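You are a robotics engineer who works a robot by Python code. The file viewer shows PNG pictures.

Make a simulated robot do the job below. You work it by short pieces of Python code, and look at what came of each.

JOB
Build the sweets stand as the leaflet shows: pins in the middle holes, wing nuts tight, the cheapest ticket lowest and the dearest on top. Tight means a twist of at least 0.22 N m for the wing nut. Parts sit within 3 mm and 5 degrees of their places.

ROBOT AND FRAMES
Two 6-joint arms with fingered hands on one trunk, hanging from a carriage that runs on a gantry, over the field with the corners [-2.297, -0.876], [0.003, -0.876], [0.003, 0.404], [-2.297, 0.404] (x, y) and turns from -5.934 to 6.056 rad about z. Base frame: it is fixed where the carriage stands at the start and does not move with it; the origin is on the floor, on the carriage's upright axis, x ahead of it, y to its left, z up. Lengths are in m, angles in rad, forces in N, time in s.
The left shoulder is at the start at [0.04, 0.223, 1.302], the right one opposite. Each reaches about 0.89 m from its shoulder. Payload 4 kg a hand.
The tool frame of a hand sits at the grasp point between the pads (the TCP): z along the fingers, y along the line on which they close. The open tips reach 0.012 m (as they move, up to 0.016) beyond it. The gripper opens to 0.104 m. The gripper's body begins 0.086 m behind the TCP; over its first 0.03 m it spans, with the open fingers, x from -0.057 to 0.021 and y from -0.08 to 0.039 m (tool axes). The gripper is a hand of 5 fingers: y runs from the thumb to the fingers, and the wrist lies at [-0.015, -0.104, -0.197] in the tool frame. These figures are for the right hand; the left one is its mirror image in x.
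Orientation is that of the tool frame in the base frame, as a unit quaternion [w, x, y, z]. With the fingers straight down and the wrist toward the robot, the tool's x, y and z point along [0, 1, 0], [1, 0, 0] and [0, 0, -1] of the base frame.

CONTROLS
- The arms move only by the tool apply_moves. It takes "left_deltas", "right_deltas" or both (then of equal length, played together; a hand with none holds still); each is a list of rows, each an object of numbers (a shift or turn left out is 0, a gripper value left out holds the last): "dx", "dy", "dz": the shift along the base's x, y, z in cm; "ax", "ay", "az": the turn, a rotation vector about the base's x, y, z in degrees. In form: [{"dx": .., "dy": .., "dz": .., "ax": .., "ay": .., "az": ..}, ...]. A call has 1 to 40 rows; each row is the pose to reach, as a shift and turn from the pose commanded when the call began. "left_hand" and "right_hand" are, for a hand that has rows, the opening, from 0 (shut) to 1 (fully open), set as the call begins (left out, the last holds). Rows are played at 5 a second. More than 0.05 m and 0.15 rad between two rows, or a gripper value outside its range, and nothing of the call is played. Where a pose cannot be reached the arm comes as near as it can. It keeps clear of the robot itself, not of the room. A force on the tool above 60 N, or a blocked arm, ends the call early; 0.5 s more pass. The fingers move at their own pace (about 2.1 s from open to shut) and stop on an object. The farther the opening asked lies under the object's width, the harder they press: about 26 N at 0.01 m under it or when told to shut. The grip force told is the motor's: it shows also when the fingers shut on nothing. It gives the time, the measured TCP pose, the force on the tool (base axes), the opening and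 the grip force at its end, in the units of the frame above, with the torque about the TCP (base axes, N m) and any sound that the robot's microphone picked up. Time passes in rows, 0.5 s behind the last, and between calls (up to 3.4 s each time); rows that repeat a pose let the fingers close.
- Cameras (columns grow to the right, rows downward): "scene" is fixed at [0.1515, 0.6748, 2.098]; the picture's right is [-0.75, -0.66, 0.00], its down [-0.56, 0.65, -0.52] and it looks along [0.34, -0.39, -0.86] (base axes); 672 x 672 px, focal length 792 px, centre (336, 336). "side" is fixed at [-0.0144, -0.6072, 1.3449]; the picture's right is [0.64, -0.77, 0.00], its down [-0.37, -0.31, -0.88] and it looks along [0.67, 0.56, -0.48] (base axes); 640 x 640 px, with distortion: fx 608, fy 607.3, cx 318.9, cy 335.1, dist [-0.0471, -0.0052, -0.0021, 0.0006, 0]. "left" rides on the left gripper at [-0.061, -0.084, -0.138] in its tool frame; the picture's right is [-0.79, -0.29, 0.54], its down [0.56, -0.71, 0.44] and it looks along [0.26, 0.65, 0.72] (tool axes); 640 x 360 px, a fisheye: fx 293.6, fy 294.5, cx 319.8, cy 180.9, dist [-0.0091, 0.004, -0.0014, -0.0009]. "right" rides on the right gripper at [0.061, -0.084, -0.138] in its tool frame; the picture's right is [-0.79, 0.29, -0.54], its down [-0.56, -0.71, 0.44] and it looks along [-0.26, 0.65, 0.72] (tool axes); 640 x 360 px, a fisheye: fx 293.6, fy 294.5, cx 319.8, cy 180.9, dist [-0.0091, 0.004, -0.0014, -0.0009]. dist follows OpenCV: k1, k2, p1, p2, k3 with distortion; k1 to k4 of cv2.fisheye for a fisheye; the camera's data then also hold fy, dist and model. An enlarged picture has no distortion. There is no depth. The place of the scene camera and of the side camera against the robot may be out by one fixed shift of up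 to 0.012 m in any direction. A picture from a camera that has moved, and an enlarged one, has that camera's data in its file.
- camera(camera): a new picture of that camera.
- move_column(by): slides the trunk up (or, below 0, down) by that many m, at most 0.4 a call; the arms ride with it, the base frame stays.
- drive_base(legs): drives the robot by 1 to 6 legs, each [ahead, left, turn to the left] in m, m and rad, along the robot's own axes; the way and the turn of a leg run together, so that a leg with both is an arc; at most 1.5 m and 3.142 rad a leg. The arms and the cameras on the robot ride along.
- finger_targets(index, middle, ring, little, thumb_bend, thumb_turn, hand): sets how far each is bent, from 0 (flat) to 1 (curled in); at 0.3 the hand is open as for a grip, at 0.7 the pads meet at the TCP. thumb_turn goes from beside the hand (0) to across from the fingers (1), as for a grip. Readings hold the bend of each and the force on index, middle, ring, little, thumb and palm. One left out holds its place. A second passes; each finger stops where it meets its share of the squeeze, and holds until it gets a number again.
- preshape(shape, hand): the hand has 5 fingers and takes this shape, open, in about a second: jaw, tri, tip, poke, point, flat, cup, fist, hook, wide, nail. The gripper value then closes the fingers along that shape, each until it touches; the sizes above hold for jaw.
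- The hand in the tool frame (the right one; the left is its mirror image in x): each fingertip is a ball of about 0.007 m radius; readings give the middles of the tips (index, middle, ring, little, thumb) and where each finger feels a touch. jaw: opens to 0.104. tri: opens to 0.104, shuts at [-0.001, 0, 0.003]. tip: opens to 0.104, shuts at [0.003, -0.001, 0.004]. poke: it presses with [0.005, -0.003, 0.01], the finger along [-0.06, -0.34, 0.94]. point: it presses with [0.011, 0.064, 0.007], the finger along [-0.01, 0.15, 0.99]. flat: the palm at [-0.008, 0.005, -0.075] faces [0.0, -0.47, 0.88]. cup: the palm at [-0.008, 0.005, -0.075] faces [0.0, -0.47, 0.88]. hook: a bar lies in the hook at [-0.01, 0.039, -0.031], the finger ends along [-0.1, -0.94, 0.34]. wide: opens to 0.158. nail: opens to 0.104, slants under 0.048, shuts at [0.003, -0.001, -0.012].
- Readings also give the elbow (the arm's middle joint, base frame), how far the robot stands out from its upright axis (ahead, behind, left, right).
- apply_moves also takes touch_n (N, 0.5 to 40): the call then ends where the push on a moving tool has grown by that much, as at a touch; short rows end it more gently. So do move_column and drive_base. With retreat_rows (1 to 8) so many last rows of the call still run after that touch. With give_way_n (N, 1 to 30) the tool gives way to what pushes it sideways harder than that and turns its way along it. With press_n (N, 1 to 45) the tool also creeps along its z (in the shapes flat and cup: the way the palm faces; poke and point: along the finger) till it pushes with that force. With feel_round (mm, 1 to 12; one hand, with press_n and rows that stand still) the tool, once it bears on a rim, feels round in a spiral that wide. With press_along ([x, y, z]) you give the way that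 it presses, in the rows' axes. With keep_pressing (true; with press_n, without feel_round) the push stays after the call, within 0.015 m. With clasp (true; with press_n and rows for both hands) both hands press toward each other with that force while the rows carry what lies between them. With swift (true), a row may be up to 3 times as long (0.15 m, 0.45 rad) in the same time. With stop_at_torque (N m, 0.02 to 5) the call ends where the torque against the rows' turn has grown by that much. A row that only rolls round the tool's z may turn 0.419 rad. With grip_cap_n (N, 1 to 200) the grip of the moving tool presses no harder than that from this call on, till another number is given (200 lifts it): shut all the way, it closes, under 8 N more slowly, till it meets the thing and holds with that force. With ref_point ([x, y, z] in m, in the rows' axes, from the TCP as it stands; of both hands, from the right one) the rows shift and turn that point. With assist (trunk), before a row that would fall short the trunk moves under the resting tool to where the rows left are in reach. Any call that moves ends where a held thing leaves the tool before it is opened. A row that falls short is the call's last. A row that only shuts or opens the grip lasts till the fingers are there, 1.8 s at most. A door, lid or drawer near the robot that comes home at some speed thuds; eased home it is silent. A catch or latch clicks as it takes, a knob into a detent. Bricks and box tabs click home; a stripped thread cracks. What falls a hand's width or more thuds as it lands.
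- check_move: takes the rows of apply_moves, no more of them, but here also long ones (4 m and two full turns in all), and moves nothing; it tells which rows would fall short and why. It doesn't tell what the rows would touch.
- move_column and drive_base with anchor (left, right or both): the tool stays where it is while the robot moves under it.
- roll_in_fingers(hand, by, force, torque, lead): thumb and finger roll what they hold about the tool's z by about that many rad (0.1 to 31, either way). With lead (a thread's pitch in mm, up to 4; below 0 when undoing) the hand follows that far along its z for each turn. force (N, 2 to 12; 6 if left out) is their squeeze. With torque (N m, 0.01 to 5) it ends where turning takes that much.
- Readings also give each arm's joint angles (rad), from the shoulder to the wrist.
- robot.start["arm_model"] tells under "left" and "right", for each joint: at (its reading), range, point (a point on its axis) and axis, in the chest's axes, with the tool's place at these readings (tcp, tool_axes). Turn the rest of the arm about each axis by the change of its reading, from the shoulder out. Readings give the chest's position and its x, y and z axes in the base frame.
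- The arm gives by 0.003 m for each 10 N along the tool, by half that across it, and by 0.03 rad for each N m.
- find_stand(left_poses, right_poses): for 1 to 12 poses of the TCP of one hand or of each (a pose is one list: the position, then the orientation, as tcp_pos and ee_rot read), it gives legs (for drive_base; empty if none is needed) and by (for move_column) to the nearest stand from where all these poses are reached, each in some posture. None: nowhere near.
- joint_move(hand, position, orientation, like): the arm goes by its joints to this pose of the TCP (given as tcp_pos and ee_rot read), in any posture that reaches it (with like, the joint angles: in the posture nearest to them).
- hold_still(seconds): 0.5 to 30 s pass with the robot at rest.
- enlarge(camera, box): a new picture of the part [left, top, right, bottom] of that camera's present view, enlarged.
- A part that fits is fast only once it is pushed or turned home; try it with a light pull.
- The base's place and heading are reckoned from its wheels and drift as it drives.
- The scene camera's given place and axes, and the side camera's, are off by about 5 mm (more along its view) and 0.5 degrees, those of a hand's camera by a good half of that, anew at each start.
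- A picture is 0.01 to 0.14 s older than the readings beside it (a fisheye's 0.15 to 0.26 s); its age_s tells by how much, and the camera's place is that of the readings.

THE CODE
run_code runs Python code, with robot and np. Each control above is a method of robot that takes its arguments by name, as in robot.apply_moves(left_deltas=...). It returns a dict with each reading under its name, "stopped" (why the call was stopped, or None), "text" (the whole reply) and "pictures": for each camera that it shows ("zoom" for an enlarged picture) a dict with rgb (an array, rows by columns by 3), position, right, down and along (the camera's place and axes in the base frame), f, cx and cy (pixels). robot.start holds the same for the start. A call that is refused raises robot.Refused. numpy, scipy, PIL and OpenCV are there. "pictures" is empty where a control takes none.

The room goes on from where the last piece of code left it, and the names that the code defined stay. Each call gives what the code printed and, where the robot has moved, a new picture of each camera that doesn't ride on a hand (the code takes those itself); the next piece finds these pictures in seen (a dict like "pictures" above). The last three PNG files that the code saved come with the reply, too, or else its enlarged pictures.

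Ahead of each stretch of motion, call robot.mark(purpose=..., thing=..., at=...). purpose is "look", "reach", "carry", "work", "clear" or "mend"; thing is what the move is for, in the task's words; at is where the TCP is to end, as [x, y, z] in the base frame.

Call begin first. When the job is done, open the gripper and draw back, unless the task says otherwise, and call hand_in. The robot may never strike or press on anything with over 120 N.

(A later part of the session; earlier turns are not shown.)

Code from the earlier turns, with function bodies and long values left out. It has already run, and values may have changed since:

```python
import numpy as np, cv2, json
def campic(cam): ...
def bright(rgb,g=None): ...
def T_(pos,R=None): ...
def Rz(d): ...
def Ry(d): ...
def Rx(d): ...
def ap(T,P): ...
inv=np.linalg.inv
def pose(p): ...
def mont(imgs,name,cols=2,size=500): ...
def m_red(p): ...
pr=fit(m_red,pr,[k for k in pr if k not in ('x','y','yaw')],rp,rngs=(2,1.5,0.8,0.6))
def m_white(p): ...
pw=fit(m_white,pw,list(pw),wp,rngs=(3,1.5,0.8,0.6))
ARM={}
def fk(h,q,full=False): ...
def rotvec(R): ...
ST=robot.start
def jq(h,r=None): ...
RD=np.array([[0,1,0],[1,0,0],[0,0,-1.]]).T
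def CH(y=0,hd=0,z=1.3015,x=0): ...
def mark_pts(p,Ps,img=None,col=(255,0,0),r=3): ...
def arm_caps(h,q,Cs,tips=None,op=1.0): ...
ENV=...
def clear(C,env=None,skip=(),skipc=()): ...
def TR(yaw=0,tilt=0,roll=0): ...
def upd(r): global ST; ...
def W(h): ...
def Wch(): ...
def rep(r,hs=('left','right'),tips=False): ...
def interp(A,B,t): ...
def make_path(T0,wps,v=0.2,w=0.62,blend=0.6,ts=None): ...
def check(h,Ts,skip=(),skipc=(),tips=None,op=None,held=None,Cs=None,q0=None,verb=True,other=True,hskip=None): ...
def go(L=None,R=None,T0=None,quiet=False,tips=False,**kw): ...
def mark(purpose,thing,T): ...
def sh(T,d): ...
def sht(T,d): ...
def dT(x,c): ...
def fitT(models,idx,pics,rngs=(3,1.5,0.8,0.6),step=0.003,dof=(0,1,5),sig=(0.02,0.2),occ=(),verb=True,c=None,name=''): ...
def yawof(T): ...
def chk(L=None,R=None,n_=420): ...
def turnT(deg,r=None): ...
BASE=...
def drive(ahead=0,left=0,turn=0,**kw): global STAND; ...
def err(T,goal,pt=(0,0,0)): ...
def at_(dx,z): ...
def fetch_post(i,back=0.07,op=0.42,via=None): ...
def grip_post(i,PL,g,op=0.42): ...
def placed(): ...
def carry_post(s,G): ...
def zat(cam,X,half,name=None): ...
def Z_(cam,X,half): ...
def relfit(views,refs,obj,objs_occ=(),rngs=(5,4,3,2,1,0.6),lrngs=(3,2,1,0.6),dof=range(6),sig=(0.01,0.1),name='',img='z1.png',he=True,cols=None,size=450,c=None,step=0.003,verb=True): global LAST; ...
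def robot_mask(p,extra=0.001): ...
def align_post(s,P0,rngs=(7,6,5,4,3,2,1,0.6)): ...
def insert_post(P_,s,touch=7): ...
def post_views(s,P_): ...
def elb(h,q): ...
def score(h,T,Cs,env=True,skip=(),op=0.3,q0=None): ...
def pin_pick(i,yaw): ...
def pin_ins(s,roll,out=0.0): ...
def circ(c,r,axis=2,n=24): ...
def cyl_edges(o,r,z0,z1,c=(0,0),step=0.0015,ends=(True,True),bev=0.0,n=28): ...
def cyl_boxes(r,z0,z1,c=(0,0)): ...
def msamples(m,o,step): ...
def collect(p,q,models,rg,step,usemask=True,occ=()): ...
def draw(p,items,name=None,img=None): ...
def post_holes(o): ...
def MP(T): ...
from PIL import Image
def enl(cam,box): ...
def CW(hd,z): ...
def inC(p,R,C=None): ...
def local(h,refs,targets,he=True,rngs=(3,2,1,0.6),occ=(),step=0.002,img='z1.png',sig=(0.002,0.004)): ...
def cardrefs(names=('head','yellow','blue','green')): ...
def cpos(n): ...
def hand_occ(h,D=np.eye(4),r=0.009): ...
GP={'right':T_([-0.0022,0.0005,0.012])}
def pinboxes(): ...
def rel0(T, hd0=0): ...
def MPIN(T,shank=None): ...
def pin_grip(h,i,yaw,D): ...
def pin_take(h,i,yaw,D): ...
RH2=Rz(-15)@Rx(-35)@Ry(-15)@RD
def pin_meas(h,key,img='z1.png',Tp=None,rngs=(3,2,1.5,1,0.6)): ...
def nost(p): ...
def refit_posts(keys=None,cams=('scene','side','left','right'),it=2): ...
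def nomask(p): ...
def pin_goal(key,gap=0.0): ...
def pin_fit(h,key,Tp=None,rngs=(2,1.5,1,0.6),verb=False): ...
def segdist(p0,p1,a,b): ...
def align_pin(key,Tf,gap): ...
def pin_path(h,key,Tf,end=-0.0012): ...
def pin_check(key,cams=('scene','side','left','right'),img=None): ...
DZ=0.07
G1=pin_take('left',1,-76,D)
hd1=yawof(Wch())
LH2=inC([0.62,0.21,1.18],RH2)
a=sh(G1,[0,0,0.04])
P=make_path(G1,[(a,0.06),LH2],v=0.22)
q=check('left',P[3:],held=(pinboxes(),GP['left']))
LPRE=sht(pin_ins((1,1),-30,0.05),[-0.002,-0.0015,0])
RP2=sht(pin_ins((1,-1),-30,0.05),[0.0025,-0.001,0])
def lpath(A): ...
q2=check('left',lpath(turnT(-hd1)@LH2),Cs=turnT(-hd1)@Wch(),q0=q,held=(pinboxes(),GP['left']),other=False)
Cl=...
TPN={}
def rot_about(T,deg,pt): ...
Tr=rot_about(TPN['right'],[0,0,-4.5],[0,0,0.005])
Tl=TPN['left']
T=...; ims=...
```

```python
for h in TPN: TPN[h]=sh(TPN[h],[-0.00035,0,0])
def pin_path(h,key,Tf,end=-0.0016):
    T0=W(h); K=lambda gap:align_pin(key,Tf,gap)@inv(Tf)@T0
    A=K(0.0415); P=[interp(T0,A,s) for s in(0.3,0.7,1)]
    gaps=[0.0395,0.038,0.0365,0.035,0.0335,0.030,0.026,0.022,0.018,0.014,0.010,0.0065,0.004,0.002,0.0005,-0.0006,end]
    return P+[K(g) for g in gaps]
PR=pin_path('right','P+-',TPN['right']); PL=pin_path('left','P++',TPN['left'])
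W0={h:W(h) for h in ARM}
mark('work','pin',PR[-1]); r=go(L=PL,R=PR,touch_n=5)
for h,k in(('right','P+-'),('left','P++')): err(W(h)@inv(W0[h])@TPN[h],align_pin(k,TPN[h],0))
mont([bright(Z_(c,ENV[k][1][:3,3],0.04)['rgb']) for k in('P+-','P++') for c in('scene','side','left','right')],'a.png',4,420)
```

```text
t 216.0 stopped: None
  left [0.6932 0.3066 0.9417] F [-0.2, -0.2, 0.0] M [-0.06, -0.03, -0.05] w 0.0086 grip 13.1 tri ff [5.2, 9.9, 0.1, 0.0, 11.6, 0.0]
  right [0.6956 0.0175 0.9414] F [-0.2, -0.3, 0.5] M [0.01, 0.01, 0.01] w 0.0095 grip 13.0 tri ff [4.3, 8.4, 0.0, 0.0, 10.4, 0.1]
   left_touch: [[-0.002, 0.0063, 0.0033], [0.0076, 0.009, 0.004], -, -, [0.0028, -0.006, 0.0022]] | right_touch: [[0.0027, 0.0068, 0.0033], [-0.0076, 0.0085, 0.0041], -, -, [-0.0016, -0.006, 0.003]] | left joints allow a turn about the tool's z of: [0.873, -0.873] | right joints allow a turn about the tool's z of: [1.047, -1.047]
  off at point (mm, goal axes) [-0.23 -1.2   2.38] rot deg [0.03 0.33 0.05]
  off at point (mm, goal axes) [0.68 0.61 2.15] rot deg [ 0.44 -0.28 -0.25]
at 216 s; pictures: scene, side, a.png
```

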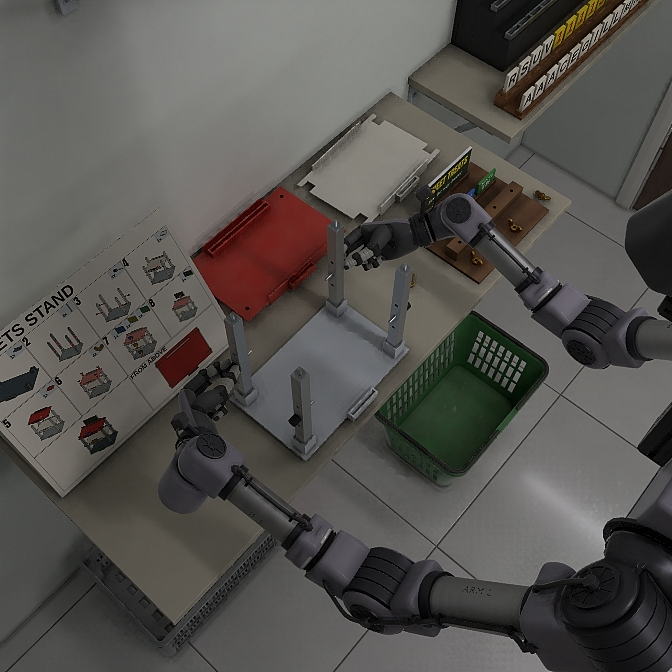

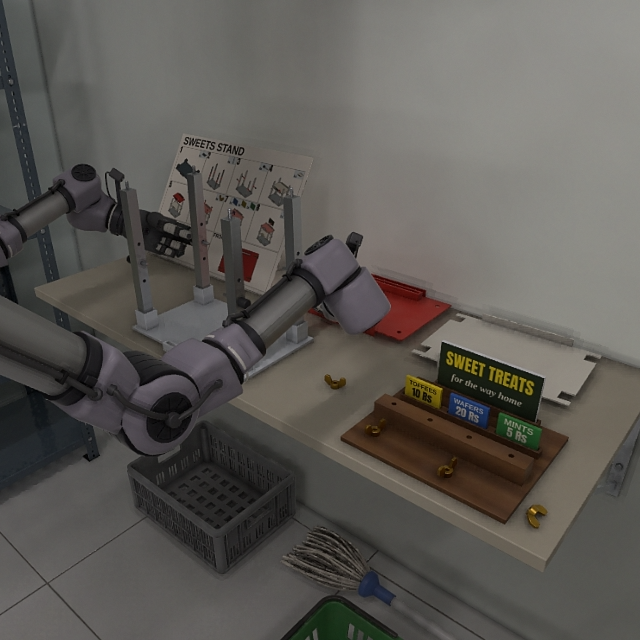

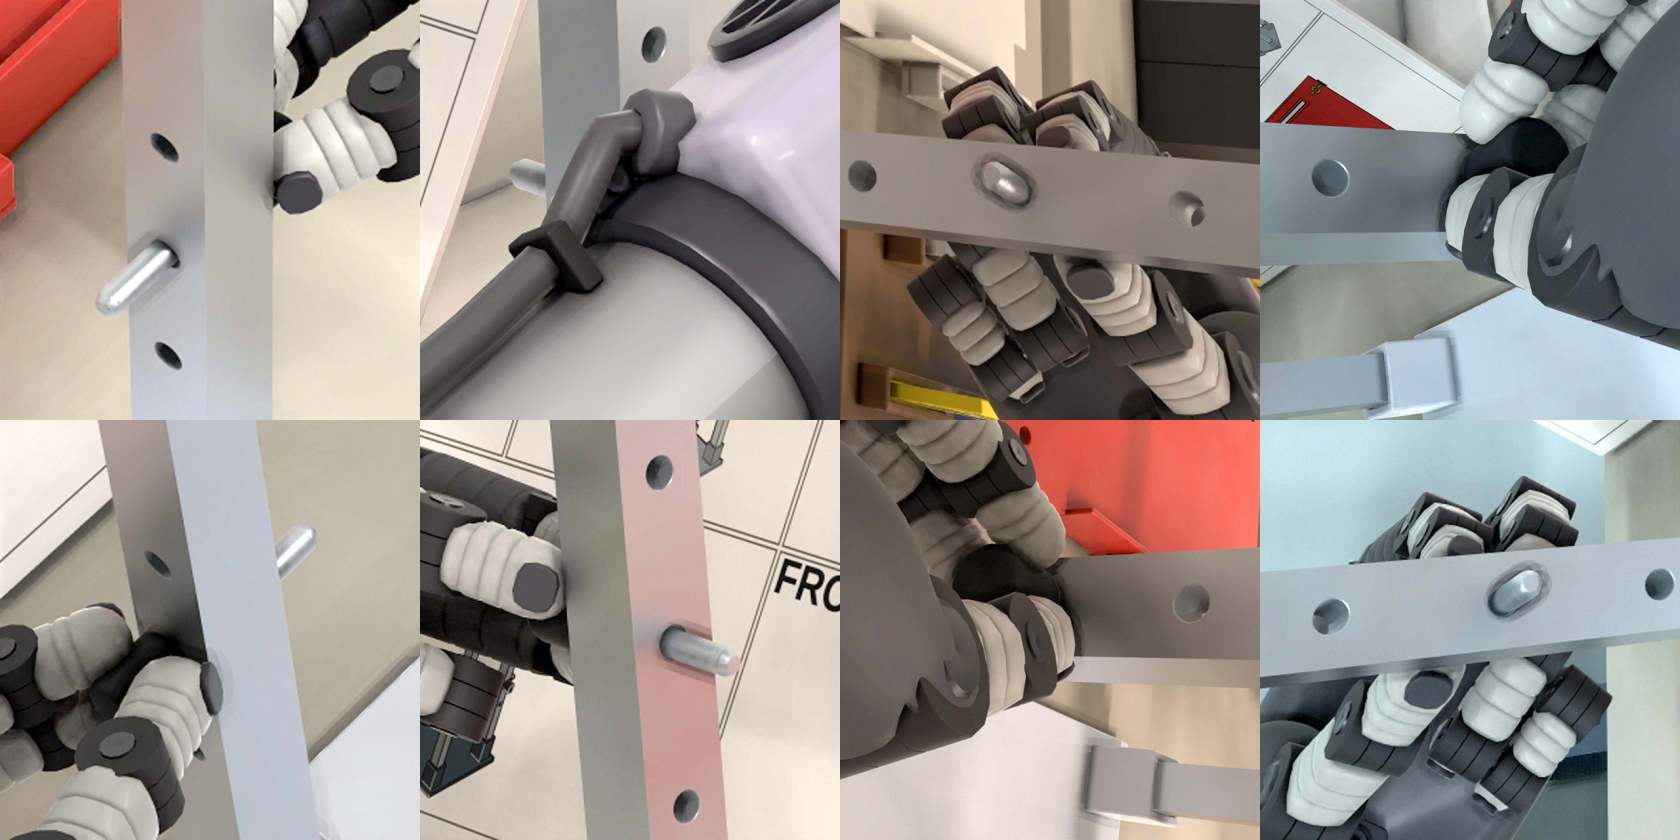

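```python
CMD={'left':PL[-1],'right':PR[-1]}
for k in('P+-','P++'): ENV['pin'+k]=(cyl_boxes(0.008,-0.016,0)+pinboxes(),pin_goal(k))
print(pw,pr)
for k in('shelving','table2','wall','rack','leaflet','head'): print(k,np.round(ENV[k][0],3),ENV[k][1][:3,3])
```

```text
{'D': np.float64(0.184556518044989), 't': np.float64(0.002353865862785541), 'l0': np.float64(0.09183718897347684), 'l1': np.float64(0.09398937694487701), 'll': np.float64(0.1701651322331243), 'lz0': np.float64(-0.01502465596791676), 'lz1': np.float64(0.015948690679038063), 'hx': np.float64(-0.0993742883098018), 'ho': np.float64(0.013672973458227265), 'hl': np.float64(0.06935129805177252), 'hi': np.float64(0.006542605337969621), 'hli': np.float64(0.06250154171769545), 'h0': np.float64(-0.006422916639148029), 'h1': np.float64(0.009120829076375035), 'x': np.float64(0.8822119850308616), 'y': np.float64(-0.2831950008465111), 'z': np.float64(0.8136042319007398), 'yaw': np.float64(3.176988329674046), 'W': np.float64(0.2702617306260846), 'n0': np.float64(0.05870705127959602), 'n1': np.float64(0.08169583274978978), 'ny': np.float64(0.11363098678904159)} {'x': np.float64(0.8969631992586807), 'y': np.float64(0.027570558752598222), 'z': np.float64(0.8137352676272726), 'yaw': np.float64(0.6459673456045918), 'D': np.float64(0.184727590967036), 'W': np.float64(0.29001126678315237), 't': np.float64(0.002421225892386248), 'l0': np.float64(0.09161733908477639), 'l1': np.float64(0.09456639324536616), 'll': np.float64(0.1707454347395659), 'lz0': np.float64(-0.014490330109543375), 'lz1': np.float64(0.01611834770235102), 'hx': np.float64(-0.0996971080964709), 'ho': np.float64(0.013944863653787049), 'hl': np.float64(0.06900631896208137), 'hi': np.float64(0.006135266758808589), 'hli': np.float64(0.061604128217215025), 'h0': np.float64(-0.005911702400620206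), 'h1': np.float64(0.009568622016514138), 'gx': np.float64(0.07008010069485206), 'go': np.float64(0.015393575014815161), 'gl': np.float64(0.16914053739676763), 'gi': np.float64(0.0070941022378432535), 'gli': np.float64(0.16229876994975806), 'g1': np.float64(0.015881843713557844)}
shelving [[[-0.5   0.88  0.  ]
  [ 0.68  1.4   2.  ]]] [0. 0. 0.]
table2 [[[ 0.7   -1.5    0.7  ]
  [ 1.005 -0.57   0.87 ]]

 [[ 0.85  -1.5    0.7  ]
  [ 1.005 -0.66   1.4  ]]] [0. 0. 0.]
wall [[[ 1.005 -2.     0.   ]
  [ 1.3    2.     2.5  ]]] [0. 0. 0.]
rack [[[ 0.527 -0.449  0.799]
  [ 0.732 -0.199  0.804]]

 [[ 0.594 -0.437  0.799]
  [ 0.62  -0.211  0.833]]

 [[ 0.656 -0.435  0.799]
  [ 0.671 -0.213  0.818]]

 [[ 0.708 -0.409  0.799]
  [ 0.723 -0.239  0.82 ]]] [0. 0. 0.]
leaflet [[[0.    0.207 0.   ]
  [0.006 0.63  0.305]]] [0.797  0.     0.7992]
head [[[-0.003 -0.08  -0.09 ]
  [ 0.003  0.08   0.   ]]] [ 0.7144 -0.3241  0.8972]
at 216 s; pictures: none, as the robot has not moved
```

```python
WT=pose(pw); RT=pose(pr)
zw=[Z_(c,ap(WT,p),0.07) for c in('scene','side') for p in([-0.07,0.11,0],[0.07,0.11,0],[0.07,-0.11,0],[-0.07,-0.11,0])]
WT2=fitT([(m_white(pw)[0],WT)],[0],zw,rngs=(2,1,0.6),dof=(0,1,5),occ=[ENV['head'],ENV['rack']],name='white')
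zr=[Z_(c,ap(RT,p),0.07) for c in('scene','side') for p in([-0.07,0.11,0],[0.07,0.11,0],[0.07,-0.11,0],[-0.07,-0.11,0])]
RT2=fitT([(m_red(pr)[0],RT)],[0],zr,rngs=(2,1,0.6),dof=(0,1,5),occ=placed(),name='red')
def lip_grip(Tt,tilt,zc=0.009,dy=0.005):
    # middle between the tip centres at (x=-0.099,z=zc) in the tray's frame
    return sht(Tt@T_([-0.0992,dy,zc],TR(0,tilt)),[0,0,-0.003])
for tl in(4,8,12,16):
    G=lip_grip(WT2,tl); print(tl,[clear(arm_caps('right',score('right',G,CH(-0.06,12,1.12),env=False)[1],CH(-0.06,12,1.12),op=o),env={'head':ENV['head']}) for o in(0.3,0.14)])
G=lip_grip(WT2,8)
for z in(1.05,1.12,1.2):
  print('z',z)
  for y in(0.115,0.05,-0.02,-0.08):
    print('  y',y,[score('right',G,CH(y,hd,z),env=False)[0] for hd in(-10,0,10,20,30)])
SHELF=BASE@T_([0,0,0.131+0.003+0.0024])
for tl in (8,15):
 for z,dz in((1.3,0.17),(1.3,0),(1.4,0.17),(1.4,0),(1.22,0)):
  print('place tilt',tl,'z',z,dz)
  for y in(0.115,0.2,0.3,0.4):
    print('  y',y,[score('right',lip_grip(sh(SHELF,[0,0,dz]),tl),CH(y,hd,z),env=False)[0] for hd in(0,10,20,30,40)])
```

```text
fit white d mm [-0.19 -0.08  0.  ] deg [0.   0.   0.01] n [94, 120, 84, 121, 138, 87, 178, 156] med 0.06 in 0.96
  fit red d mm [-0.36  0.08  0.  ] deg [0.   0.   0.01] n [79, 123, 111, 36, 1, 0, 162, 99] med 0.07 in 0.99
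4 [(0.0151, 'head', 'th'), (0.0168, 'head', 'th')]
8 [(0.0118, 'head', 'th'), (0.0136, 'head', 'th')]
12 [(0.0087, 'head', 'th'), (0.0092, 'head', 'palm')]
16 [(0.0041, 'head', 'palm'), (0.0041, 'head', 'palm')]
z 1.05
  y 0.115 [-1, 0.33, 0.7, 0.75, -1]
  y 0.05 [-1, 0.49, 0.7, 0.68, 0.61]
  y -0.02 [0.03, 0.4, 0.63, 0.6, 0.73]
  y -0.08 [0.06, 0.29, 0.51, 0.57, 0.59]
z 1.12
  y 0.115 [-1, 0.19, 0.62, 0.87, 0.73]
  y 0.05 [-1, 0.4, 0.74, 0.83, 0.93]
  y -0.02 [-1, 0.4, 0.62, 0.77, 0.87]
  y -0.08 [-1, 0.3, 0.5, 0.73, 0.75]
z 1.2
  y 0.115 [-1, -1, 0.43, 0.72, 0.72]
  y 0.05 [-1, 0.11, 0.58, 0.84, 0.84]
  y -0.02 [-1, 0.26, 0.61, 0.86, 0.98]
  y -0.08 [-1, 0.26, 0.5, 0.73, 0.94]
place tilt 8 z 1.3 0.17
  y 0.115 [-1, -1, -1, -1, 0.04]
  y 0.2 [-1, -1, -1, -1, -1]
  y 0.3 [-1, -0.16, -1, -1, -1]
  y 0.4 [0.04, -1, -1, -1, -1]
place tilt 8 z 1.3 0
  y 0.115 [-1, -1, -1, -1, -0.29]
  y 0.2 [-1, -1, -1, -0.15, 0.16]
  y 0.3 [-1, -0.45, 0.27, 0.13, -1]
  y 0.4 [0.21, 0.32, 0.19, -1, -1]
place tilt 8 z 1.4 0.17
  y 0.115 [-1, -1, -1, -1, -0.28]
  y 0.2 [-1, -1, -1, -0.14, 0.04]
  y 0.3 [-1, -0.4, 0.17, -1, -1]
  y 0.4 [0.24, 0.22, -1, -1, -1]
place tilt 8 z 1.4 0
  y 0.115 [-1, -1, -1, -0.72, -0.08]
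  y 0.2 [-1, -1, -0.64, 0.04, 0.41]
  y 0.3 [-1, -0.26, 0.38, 0.39, 0.33]
  y 0.4 [0.18, 0.53, 0.44, 0.4, -1]
place tilt 8 z 1.22 0
  y 0.115 [-1, -1, -1, -1, -0.25]
  y 0.2 [-1, -1, -1, -0.11, 0.03]
  y 0.3 [-1, -0.39, 0.16, -1, -1]
  y 0.4 [0.24, 0.21, -1, -1, -1]
place tilt 15 z 1.3 0.17
  y 0.115 [-1, -1, -1, -1, -0.37]
  y 0.2 [-1, -1, -1, -0.18, -1]
  y 0.3 [-1, -1, 0.06, -1, -1]
  y 0.4 [0.16, 0.09, -1, -1, -1]
place tilt 15 z 1.3 0
  y 0.115 [-1, -1, -1, -1, -0.51]
  y 0.2 [-1, -1, -1, -0.35, 0.17]
  y 0.3 [-1, -0.59, 0.25, 0.14, -1]
  y 0.4 [0.09, 0.29, 0.19, -1, -1]
place tilt 15 z 1.4 0.17
  y 0.115 [-1, -1, -1, -1, -0.67]
  y 0.2 [-1, -1, -1, -0.5, 0.03]
  y 0.3 [-1, -0.65, 0.13, -1, -1]
  y 0.4 [0.17, 0.17, -1, -1, -1]
place tilt 15 z 1.4 0
  y 0.115 [-1, -1, -1, -1, -0.2]
  y 0.2 [-1, -1, -0.72, -0.07, 0.43]
  y 0.3 [-1, -0.32, 0.35, 0.42, 0.37]
  y 0.4 [0.17, 0.52, 0.46, 0.43, -1]
place tilt 15 z 1.22 0
  y 0.115 [-1, -1, -1, -1, -0.65]
  y 0.2 [-1, -1, -1, -0.49, 0.02]
  y 0.3 [-1, -1, 0.12, -1, -1]
  y 0.4 [0.19, 0.16, -1, -1, -1]
at 216 s; pictures: 1225_zoom.png, 1226_zoom.png, 1227_zoom.png
```

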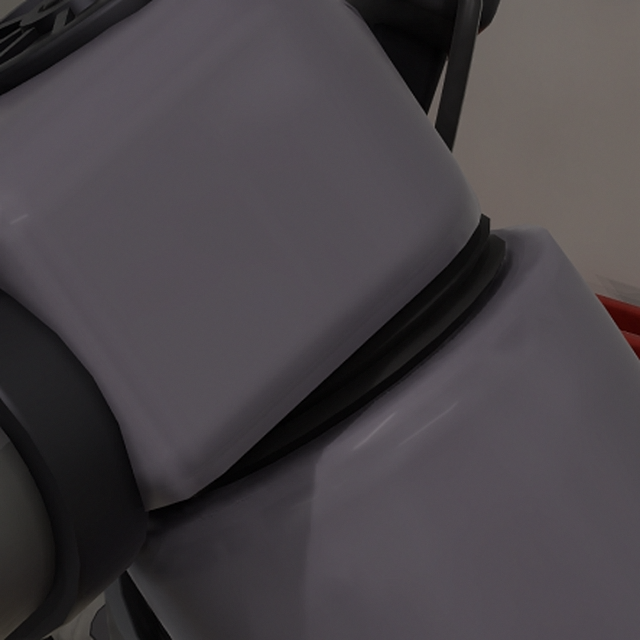

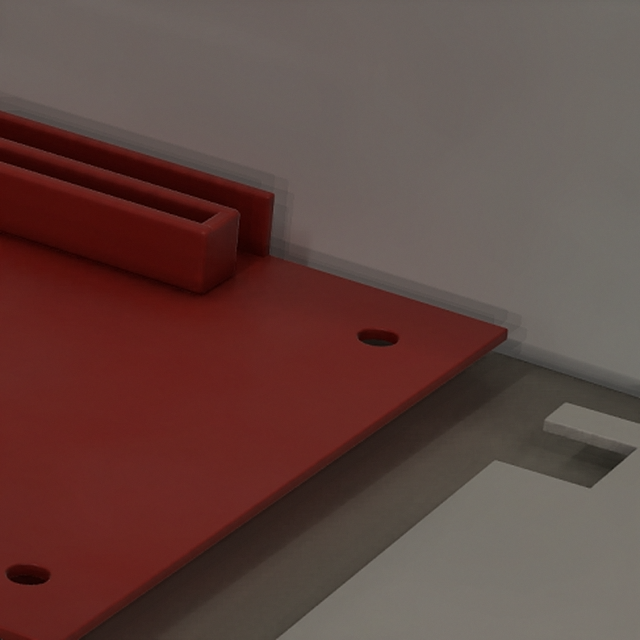

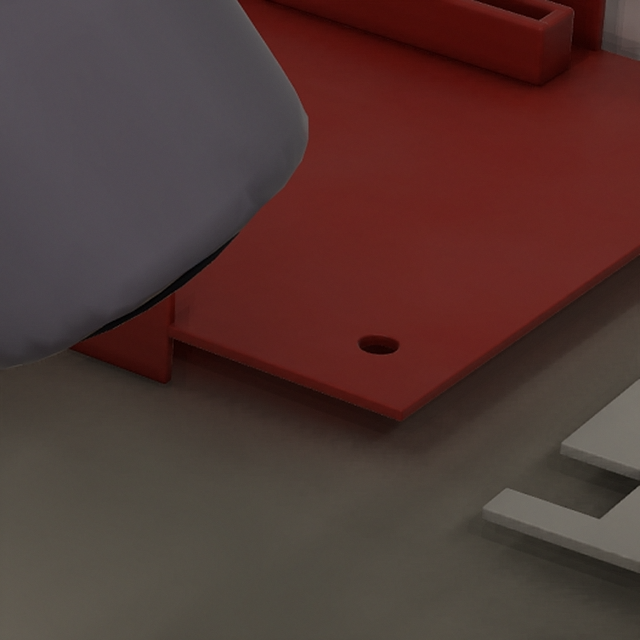

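```python
WT=WT2; RT=RT2; ENV['white']=(ENV['white'][0],WT); ENV['red']=(ENV['red'][0],RT)
print(ARM['left']['at'],np.round(fk('left',ARM['left']['at']),3))
Cn=Wch(); ZL=1.07; dz=Cn[2,3]-ZL; Cl=sh(Cn,[0,0,-dz])
for tl in(10,12,14):
    for z in(1.03,1.07,1.11):
        print(tl,z,score('right',lip_grip(WT,tl),sh(Cn,[0,0,z-Cn[2,3]]),env=False))
best=[]
for x in(0.42,0.47):
  for y in(0.25,0.32):
    for z in(-0.2,-0.12):
      for R,nm in((TR(-30,40),'a'),(Rz(-20)@Rx(-50)@Ry(-40)@RD,'b'),(Rz(10)@Rx(-70)@Ry(-30)@RD,'c'),(TR(-20,65),'d')):
        Tc=T_([x,y,z],R); m,q=score('left',Cl@Tc,Cl,env=False,q0=jq('left'))
        if m>0: best.append((m,clear(arm_caps('left',q,Cl,op=0.3)),clear(arm_caps('left',q,CH(0.38,0,1.3,-0.13),op=0.3))[0],x,y,z,nm,np.round(q,2)))
for b in sorted(best,key=lambda b:-b[0])[:10]: print(b)
for cx in(-0.08,-0.13,-0.18):
  for cy in(0.28,0.33,0.38):
    print(cx,cy,[[score('right',lip_grip(sh(SHELF,[0,0,d]),tl),CH(cy,0,z,cx),env=False)[0] for z,d in((1.37,0.17),(1.37,0),(1.25,0))] for tl in(12,22)])
```

```text
[ 0.5688  0.4838  1.7094  0.4828 -1.6163  0.0644] [[-0.     1.     0.     0.592]
 [ 1.     0.     0.     0.425]
 [-0.     0.    -1.    -0.259]
 [ 0.     0.     0.     1.   ]]
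10 1.03 (0.45, array([ 1.1534,  0.2508,  0.7996,  0.2972, -1.1636, -0.2403]))
10 1.07 (0.42, array([ 1.104 ,  0.2486,  0.769 ,  0.3108, -1.0857, -0.2556]))
10 1.11 (0.36, array([ 1.0724,  0.2442,  0.7054,  0.3263, -0.9934, -0.2805]))
12 1.03 (0.51, array([ 1.1145,  0.257 ,  0.8617,  0.3129, -1.152 , -0.2328]))
12 1.07 (0.48, array([ 1.0648,  0.2545,  0.8305,  0.3263, -1.0734, -0.2488]))
12 1.11 (0.42, array([ 1.0317,  0.2497,  0.7692,  0.3419, -0.9821, -0.2743]))
14 1.03 (0.57, array([ 1.0785,  0.2632,  0.9165,  0.3279, -1.1361, -0.226 ]))
14 1.07 (0.53, array([ 1.0288,  0.2603,  0.8844,  0.3413, -1.0565, -0.2429]))
14 1.11 (0.47, array([ 0.9946,  0.2551,  0.8246,  0.3572, -0.9658, -0.2694]))
(0.16, (0.0443, 'table', 't3'), -0.0473, 0.47, 0.25, -0.2, 'b', array([-0.31,  0.9 ,  2.36,  0.65, -0.35,  1.1 ]))
(0.12, (0.0549, 'table', 't4'), 0.0765, 0.47, 0.25, -0.2, 'd', array([-0.35,  0.44,  2.39,  0.49, -0.19, -0.04]))
(0.08, (0.0359, 'table', 't3'), 0.0902, 0.47, 0.25, -0.2, 'c', array([-0.29,  0.39,  2.44,  0.21, -0.66,  1.44]))
(0.05, (0.0634, 'table', 't4'), -0.0378, 0.47, 0.25, -0.2, 'a', array([-0.21,  0.86,  2.46,  0.65, -0.62,  0.26]))
(0.02, (0.0936, 'table', 't4'), 0.0647, 0.42, 0.25, -0.2, 'd', array([-0.54,  0.47,  2.41,  0.01, -0.02,  0.4 ]))
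(0.02, (0.0803, 'pinP-+', 't0'), 0.0415, 0.47, 0.25, -0.12, 'd', array([-0.24,  0.55,  2.49,  0.18, -0.36,  0.4 ]))
-0.08 0.28 [[-1, -1, -1], [-1, -1, -1]]
-0.08 0.33 [[-0.2, -0.18, -0.23], [-0.43, -0.32, -0.44]]
-0.08 0.38 [[0.21, 0.25, 0.22], [0.19, 0.15, 0.16]]
-0.13 0.28 [[-1, -0.24, -1], [-1, -0.38, -1]]
-0.13 0.33 [[0.1, 0.12, 0.09], [-0.07, -0.01, -0.09]]
-0.13 0.38 [[0.24, 0.27, 0.25], [0.23, 0.27, 0.24]]
-0.18 0.28 [[0.02, 0.09, 0.01], [-0.17, -0.03, -0.17]]
-0.18 0.33 [[0.15, 0.19, 0.16], [0.13, 0.19, 0.15]]
-0.18 0.38 [[0.27, 0.29, 0.28], [0.26, 0.29, 0.27]]
at 216 s; pictures: none, as the robot has not moved
```

```python
Cp=CH(0.40,0,1.37,-0.2); best=[]
for x in(0.3,0.36):
  for y in(0.24,0.30):
    for z in(-0.38,-0.45):
      for yw,tl,rl in((0,20,0),(-25,20,0),(-25,45,0),(0,45,0),(-10,30,-25),(-10,30,25)):
        Tc=T_([x,y,z],TR(yw,tl,rl)); m,q=score('left',Cl@Tc,Cl,env=False,q0=jq('left'))
        if m>0: best.append((m,clear(arm_caps('left',q,Cl,op=0.3))[0],clear(arm_caps('left',q,Cp,op=0.3))[0],x,y,z,yw,tl,rl,np.round(q,2)))
for b in sorted(best,key=lambda b:-b[0])[:12]: print(b)
```

```text
(0.34, 0.1428, 0.0295, 0.36, 0.24, -0.45, -10, 30, -25, array([-0.61,  0.52,  2.17,  1.16, -0.36, -0.39]))
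(0.29, 0.1405, 0.1112, 0.36, 0.3, -0.45, 0, 20, 0, array([-0.58,  0.17,  2.23, -0.  , -0.65,  0.17]))
(0.29, 0.1288, 0.0079, 0.36, 0.3, -0.45, -25, 20, 0, array([-0.61,  0.6 ,  2.22,  0.63, -0.54, -0.17]))
(0.26, 0.2071, 0.0773, 0.3, 0.3, -0.45, 0, 45, 0, array([-0.89,  0.37,  2.24,  1.38,  0.26, -1.1 ]))
(0.23, 0.1901, 0.1114, 0.3, 0.3, -0.45, 0, 20, 0, array([-0.79,  0.19,  2.29, -0.08, -0.51,  0.26]))
(0.23, 0.179, -0.0126, 0.3, 0.3, -0.45, -25, 20, 0, array([-0.85,  0.67,  2.28,  0.45, -0.34, -0.02]))
(0.23, 0.1286, 0.1033, 0.36, 0.24, -0.45, -25, 20, 0, array([-0.53,  0.26,  2.29,  0.54, -0.78, -0.38]))
(0.22, 0.1434, 0.1365, 0.36, 0.3, -0.45, -10, 30, 25, array([-0.63,  0.04,  1.97, -1.04, -0.22,  0.73]))
(0.18, 0.1902, -0.0008, 0.3, 0.24, -0.45, -10, 30, -25, array([-0.81,  0.63,  2.25,  1.3 , -0.18, -0.51]))
(0.17, 0.1054, -0.0026, 0.36, 0.24, -0.38, -10, 30, -25, array([-0.67,  0.64,  2.35,  0.8 , -0.35,  0.06]))
(0.15, 0.1187, 0.0345, 0.36, 0.24, -0.38, -25, 45, 0, array([-0.73,  0.51,  2.35,  0.99, -0.15, -0.63]))
(0.15, 0.0985, -0.0613, 0.36, 0.3, -0.38, -25, 20, 0, array([-0.71,  0.87,  2.36,  0.36, -0.48,  0.31]))
at 216 s; pictures: none, as the robot has not moved
```

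```python
TILT=12; GW=lip_grip(WT,TILT)
LPK=Cn@T_([0.39,0.30,-0.43],TR(0,20))
aL=sht(CMD['left'],[0,0,-0.045]); aR=sht(CMD['right'],[0,0,-0.04])
m1=interp(aL,LPK,0.4); m1[:3,3]=[0.57,0.40,0.93]; m2=interp(aL,LPK,0.75); m2[:3,3]=[0.455,0.415,0.87]
PL=make_path(aL,[m1,m2,LPK],v=0.22)
HOV=sh(GW,[0.006,0,0.04]); HOVh=sh(HOV,[0,0,dz])
m1=interp(aR,HOVh,0.45); m1[2,3]=1.0
PR=make_path(aR,[m1,HOVh],v=0.2)
ql=check('left',PL,op=0.27); qr=check('right',PR,op=0.3)
for d in(0,0.5,0.8,1):
    C=sh(Cn,[0,0,-dz*d]); print(d,clear(arm_caps('left',ql,C,op=0.27)),clear(arm_caps('right',qr,C,op=0.3)))
print(chk([aL]+PL,[aR]+PR))
```

```text
left 17 rows; margin 0.24 maxdq 0.14 clear (0.0324, 'pinP++', 't0', 0) self (0.3139, 't4', 't4', 0) held (9,) q [-0.48  0.17  2.24  0.02 -0.77  0.15]
  right 17 rows; margin 0.45 maxdq 0.10 clear (0.0296, 'pinP+-', 't1', 0) self (0.3124, 't4', 't4', 0) held (9,) q [ 1.15  0.25  0.8   0.31 -1.12 -0.25]
0 (0.0826, 'table', 'f1') (0.1254, 'head', 't4')
0.5 (0.0739, 'table', 'f1') (0.0567, 'head', 't4')
0.8 (0.0868, 'table', 'f2') (0.0327, 'head', 'th')
1 (0.1056, 'table', 'f2') (0.0162, 'head', 'th')
  check_move: every row is in reach
True
at 216 s; pictures: scene, side
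```

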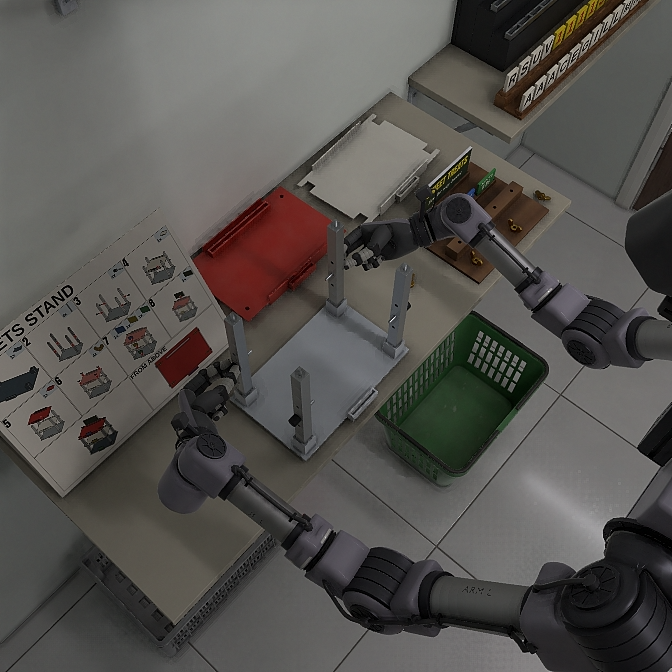

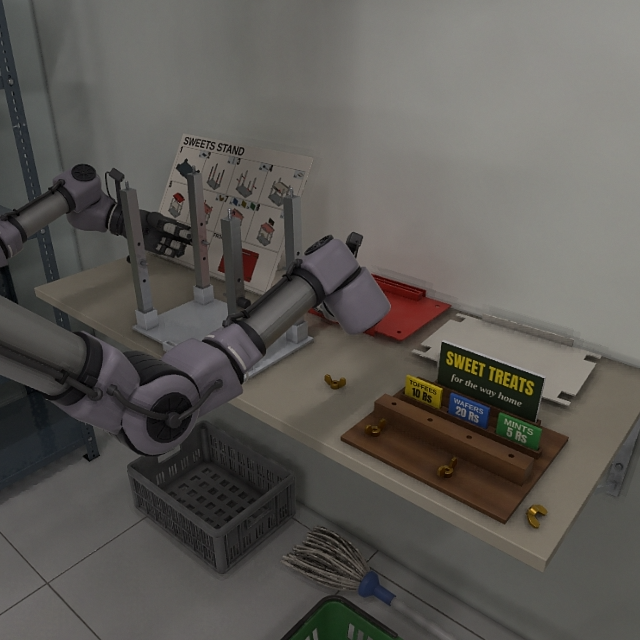

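```python
mark('clear','pin',aR)
go(L=[CMD['left']],R=[CMD['right']],T0=CMD,left_hand=0.27,right_hand=0.27,quiet=True)
go(L=make_path(CMD['left'],[(aL,0.1)],blend=0.3),R=make_path(CMD['right'],[(aR,0.1)],blend=0.3),T0=CMD,quiet=True); CMD={'left':aL,'right':aR}
mark('reach','white shelf',HOV); upd(robot.preshape(shape='jaw',hand='right'))
go(L=PL,R=PR,T0=CMD,right_hand=0.28,tips=True); CMD={'left':LPK,'right':HOVh}
mont([bright(Z_(c,ap(pin_goal(k),[0,0,0.01]),0.04)['rgb']) for k in('P+-','P++') for c in('scene','side')],'a.png',4,400)
Image.fromarray(bright(campic('right')['rgb'])).save('b.png')
```

```text
t 223.8 stopped: None
  left [0.3913 0.4212 0.8029] F [-0.9, -0.1, 0.3] M [-0.01, -0.02, 0.01] w 0.0306 grip 0.0 tri ff [0.1, 0.1, 0.0, 0.0, 0.1, 0.1]
   tips [[-0.0074, 0.0202, 0.0036], [0.0099, 0.0212, 0.0041], [0.0267, -0.0074, -0.0564], [0.042, -0.0098, -0.0618], [0.0001, -0.0221, 0.0033]] bend [0.6, 0.59, 0.95, 0.96, 0.58, 1.0]
  right [ 0.7863 -0.2848  1.0282] F [-0.1, -0.3, 0.2] M [-0.02, -0.01, 0.05] w 0.0299 grip 0.0 jaw ff [0.0, 0.0, 0.0, 0.0, 0.0, 0.1]
   tips [[0.0068, 0.0206, 0.0035], [-0.0099, 0.0213, 0.0043], [-0.0279, 0.0216, 0.0009], [-0.0483, 0.0229, -0.0121], [-0.0003, -0.0221, 0.0029]] bend [0.59, 0.59, 0.58, 0.58, 0.58, 1.0]
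   left joints allow a turn about the tool's z of: [2.269, -0.698] | right joints allow a turn about the tool's z of: [1.222, -0.349]
at 224 s; pictures: scene, side, a.png, b.png
```

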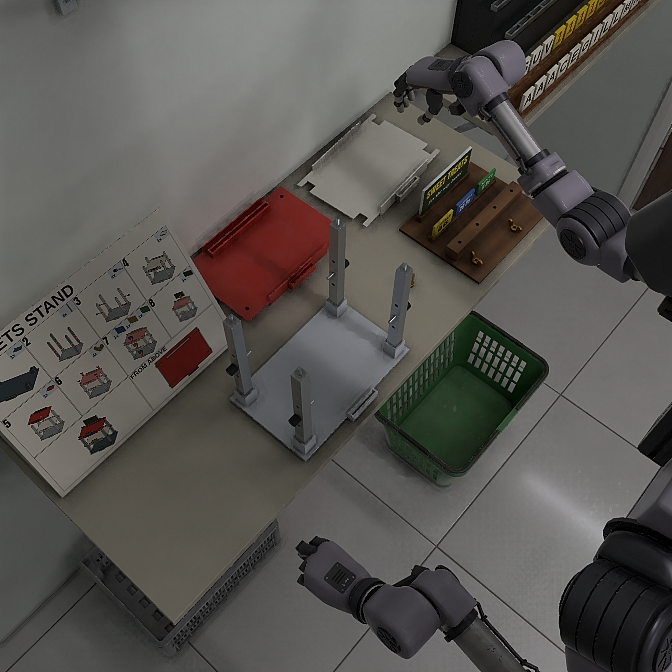

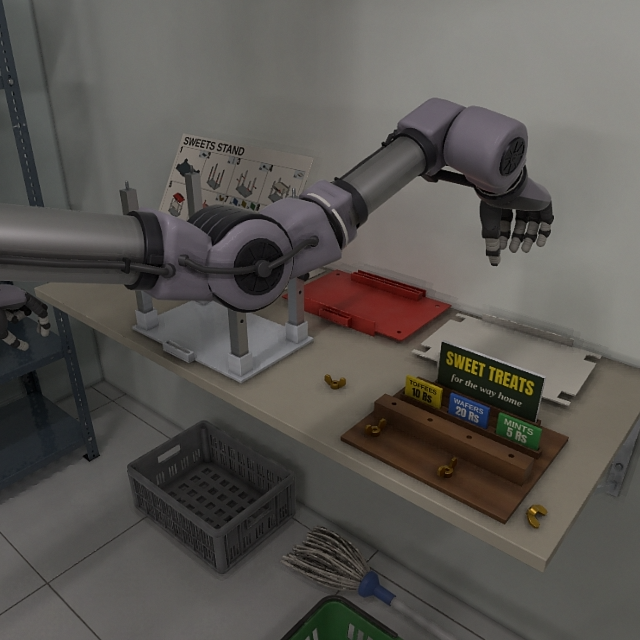

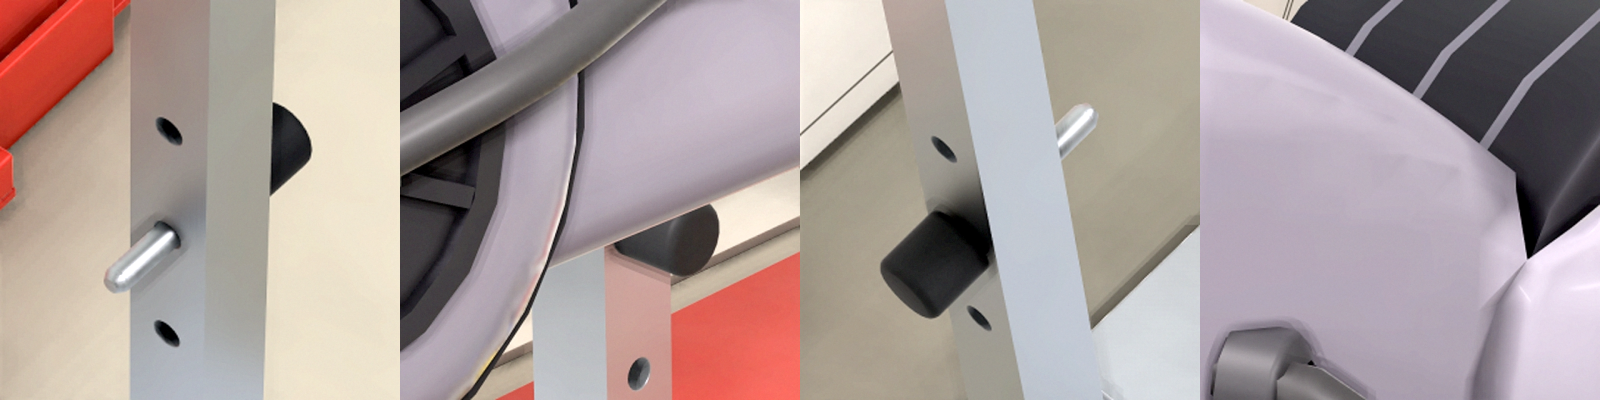

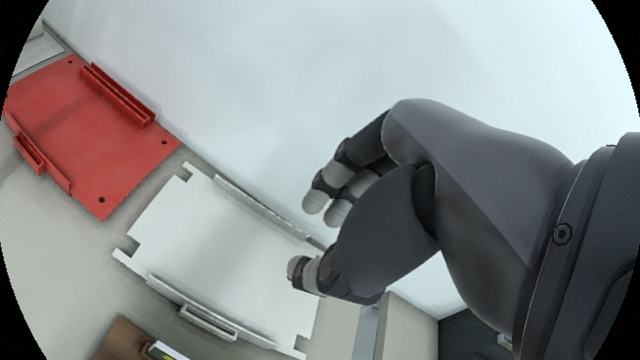

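```python
MW=lambda T:(m_white(pw)[0],T); MR=lambda T:(m_red(pr)[0],T)
tg=[(ap(WT,p),0.06) for p in([-0.07,0.11,0],[0.07,0.11,0],[-0.1,0,0],[-0.07,-0.11,0])]+[(ap(RT,p),0.07) for p in([-0.07,-0.11,0],[0.07,-0.1,0])]
D=local('right',[MW(WT),MR(RT)],tg,occ=[ENV['head']]); print((ap(D,GW[:3,3])-GW[:3,3])*1000,np.degrees(rotvec(D[:3,:3])))
if np.linalg.norm(ap(D,GW[:3,3])-GW[:3,3])<0.004:
    rep(upd(robot.move_column(by=-float(dz)))); print(Wch()[:3,3])
    tg=[(ap(WT,p),0.05) for p in([-0.07,0.11,0],[0.07,0.11,0],[-0.1,0.02,0],[0.09,0.03,0])]+[(ap(RT,p),0.07) for p in([-0.07,-0.11,0],[0.07,-0.1,0])]
    mont([bright(Z_(c,GW[:3,3]+[-0.02,0,0.05],0.11)['rgb']) for c in('scene','side')],'a.png',2,640)
```

```text
locate right d mm [-0.97 -0.77 -2.79] deg [ 0.17 -0.29  0.1 ] n 1242 med 0.06
[-0.7326 -0.3736  2.3943] [-0.169   0.2883 -0.1037]
t 226.3 stopped: None
  left [0.3925 0.4219 0.6404] F [-0.3, -0.3, 0.6] M [0.01, 0.0, -0.03] w 0.0306 grip 0.1 tri ff [0.1, 0.0, 0.1, 0.1, 0.0, 0.0]
  right [ 0.788  -0.284   0.8667] F [0.5, 0.0, 0.6] M [0.0, -0.01, 0.0] w 0.0299 grip 0.1 jaw ff [0.0, 0.0, 0.0, 0.0, 0.1, 0.1]
[0.003  0.1183 1.0694]
at 226 s; pictures: scene, side, z1.png, a.png
```

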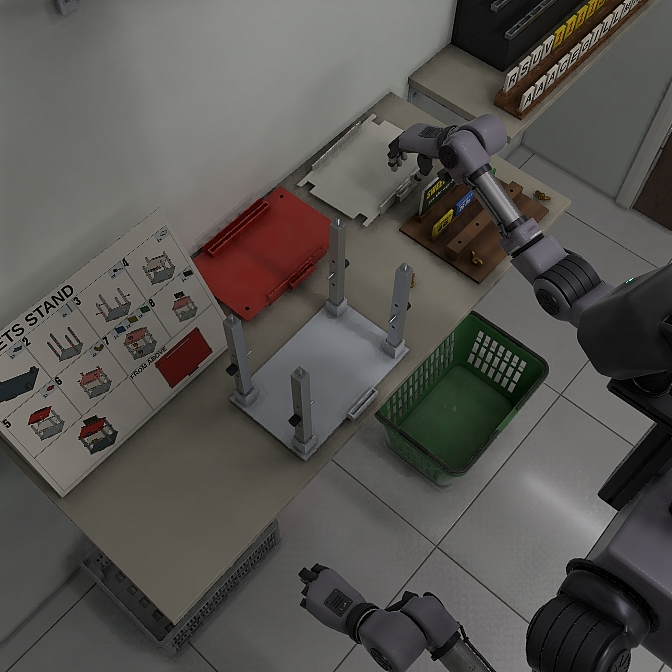

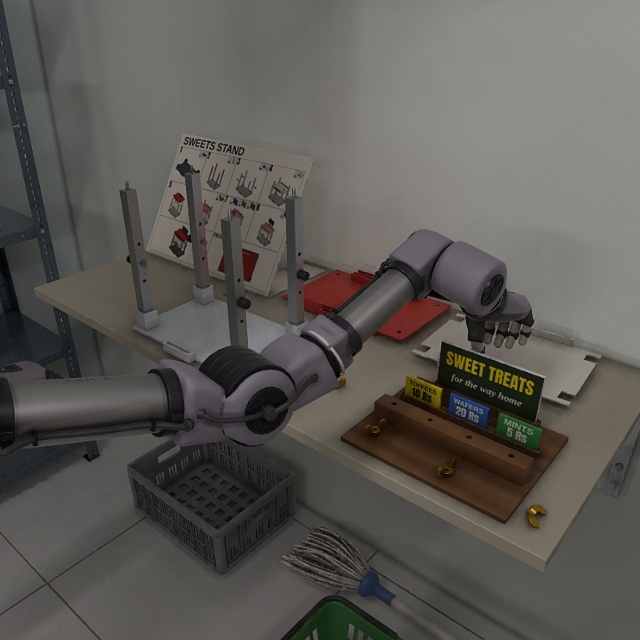

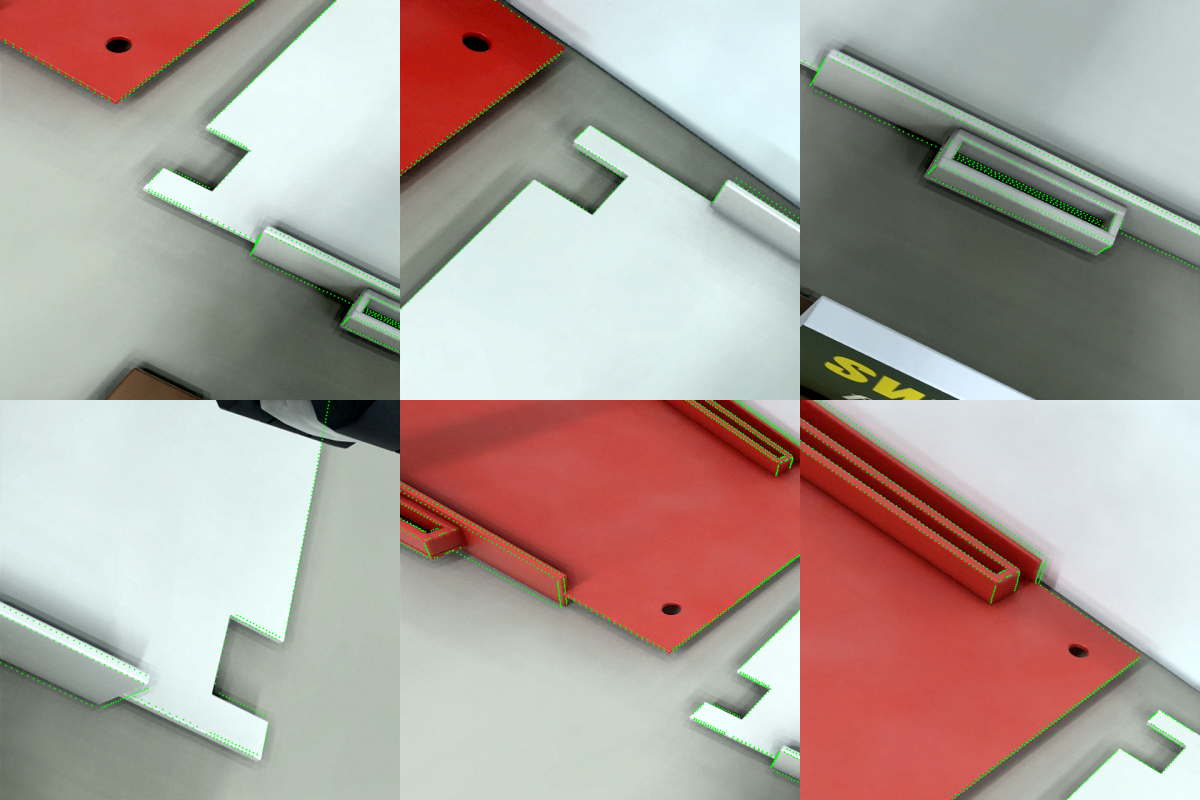

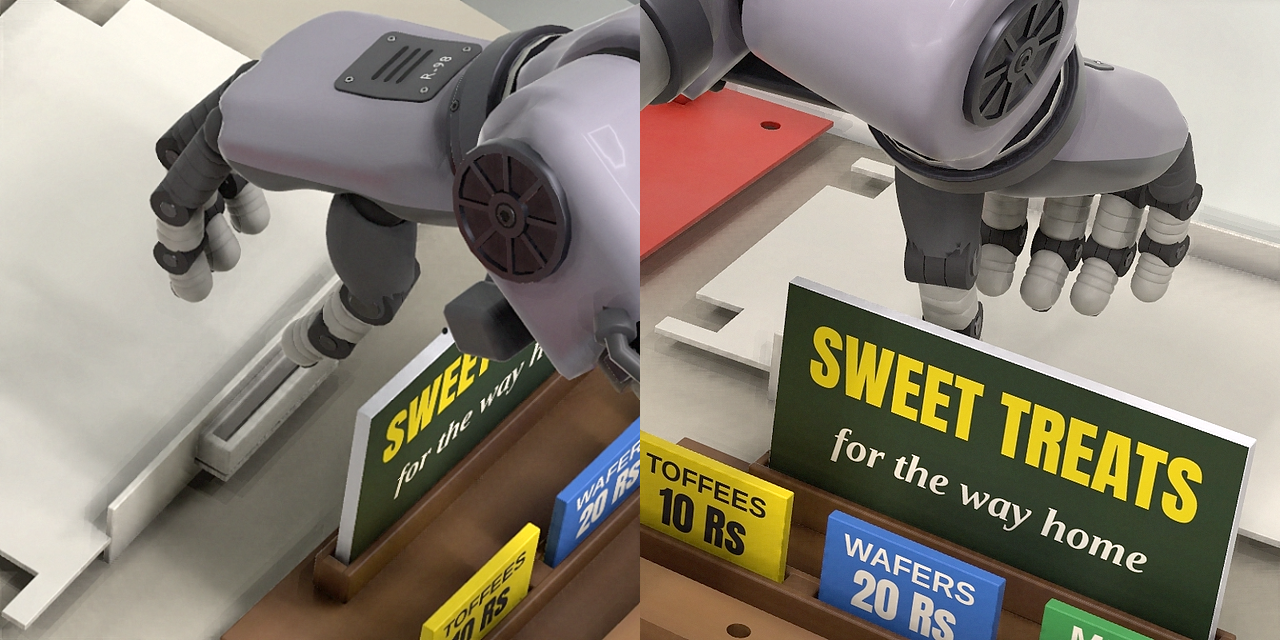

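```python
D=local('right',[MW(WT),MR(RT)],tg,occ=[ENV['head']]); print((ap(D,GW[:3,3])-GW[:3,3])*1000,np.degrees(rotvec(D[:3,:3])))
Ht=inv(D)@W('right'); M=Ht@inv(GW)
pts=np.array([[0.7175,y,0.897] for y in(-0.244,-0.264,-0.284,-0.304,-0.324)]); prof=np.array([[0.7175,-0.284,z] for z in np.arange(0.82,0.9,0.004)])
zs=[Z_(c,GW[:3,3]+[-0.04,0,0.09],0.08) for c in('scene','side')]
mont([mark_pts(z,ap(M,prof),img=mark_pts(z,ap(M,pts)),col=(0,255,0),r=2) for z in zs],'a.png',2,700)
```

```text
locate right d mm [-1.39 -0.03 -0.97] deg [-0.42 -0.51  0.01] n 1496 med 0.13
[-0.0303  1.1813 -0.4101] [ 0.4232  0.5075 -0.0123]
at 226 s; pictures: z1.png, a.png
```

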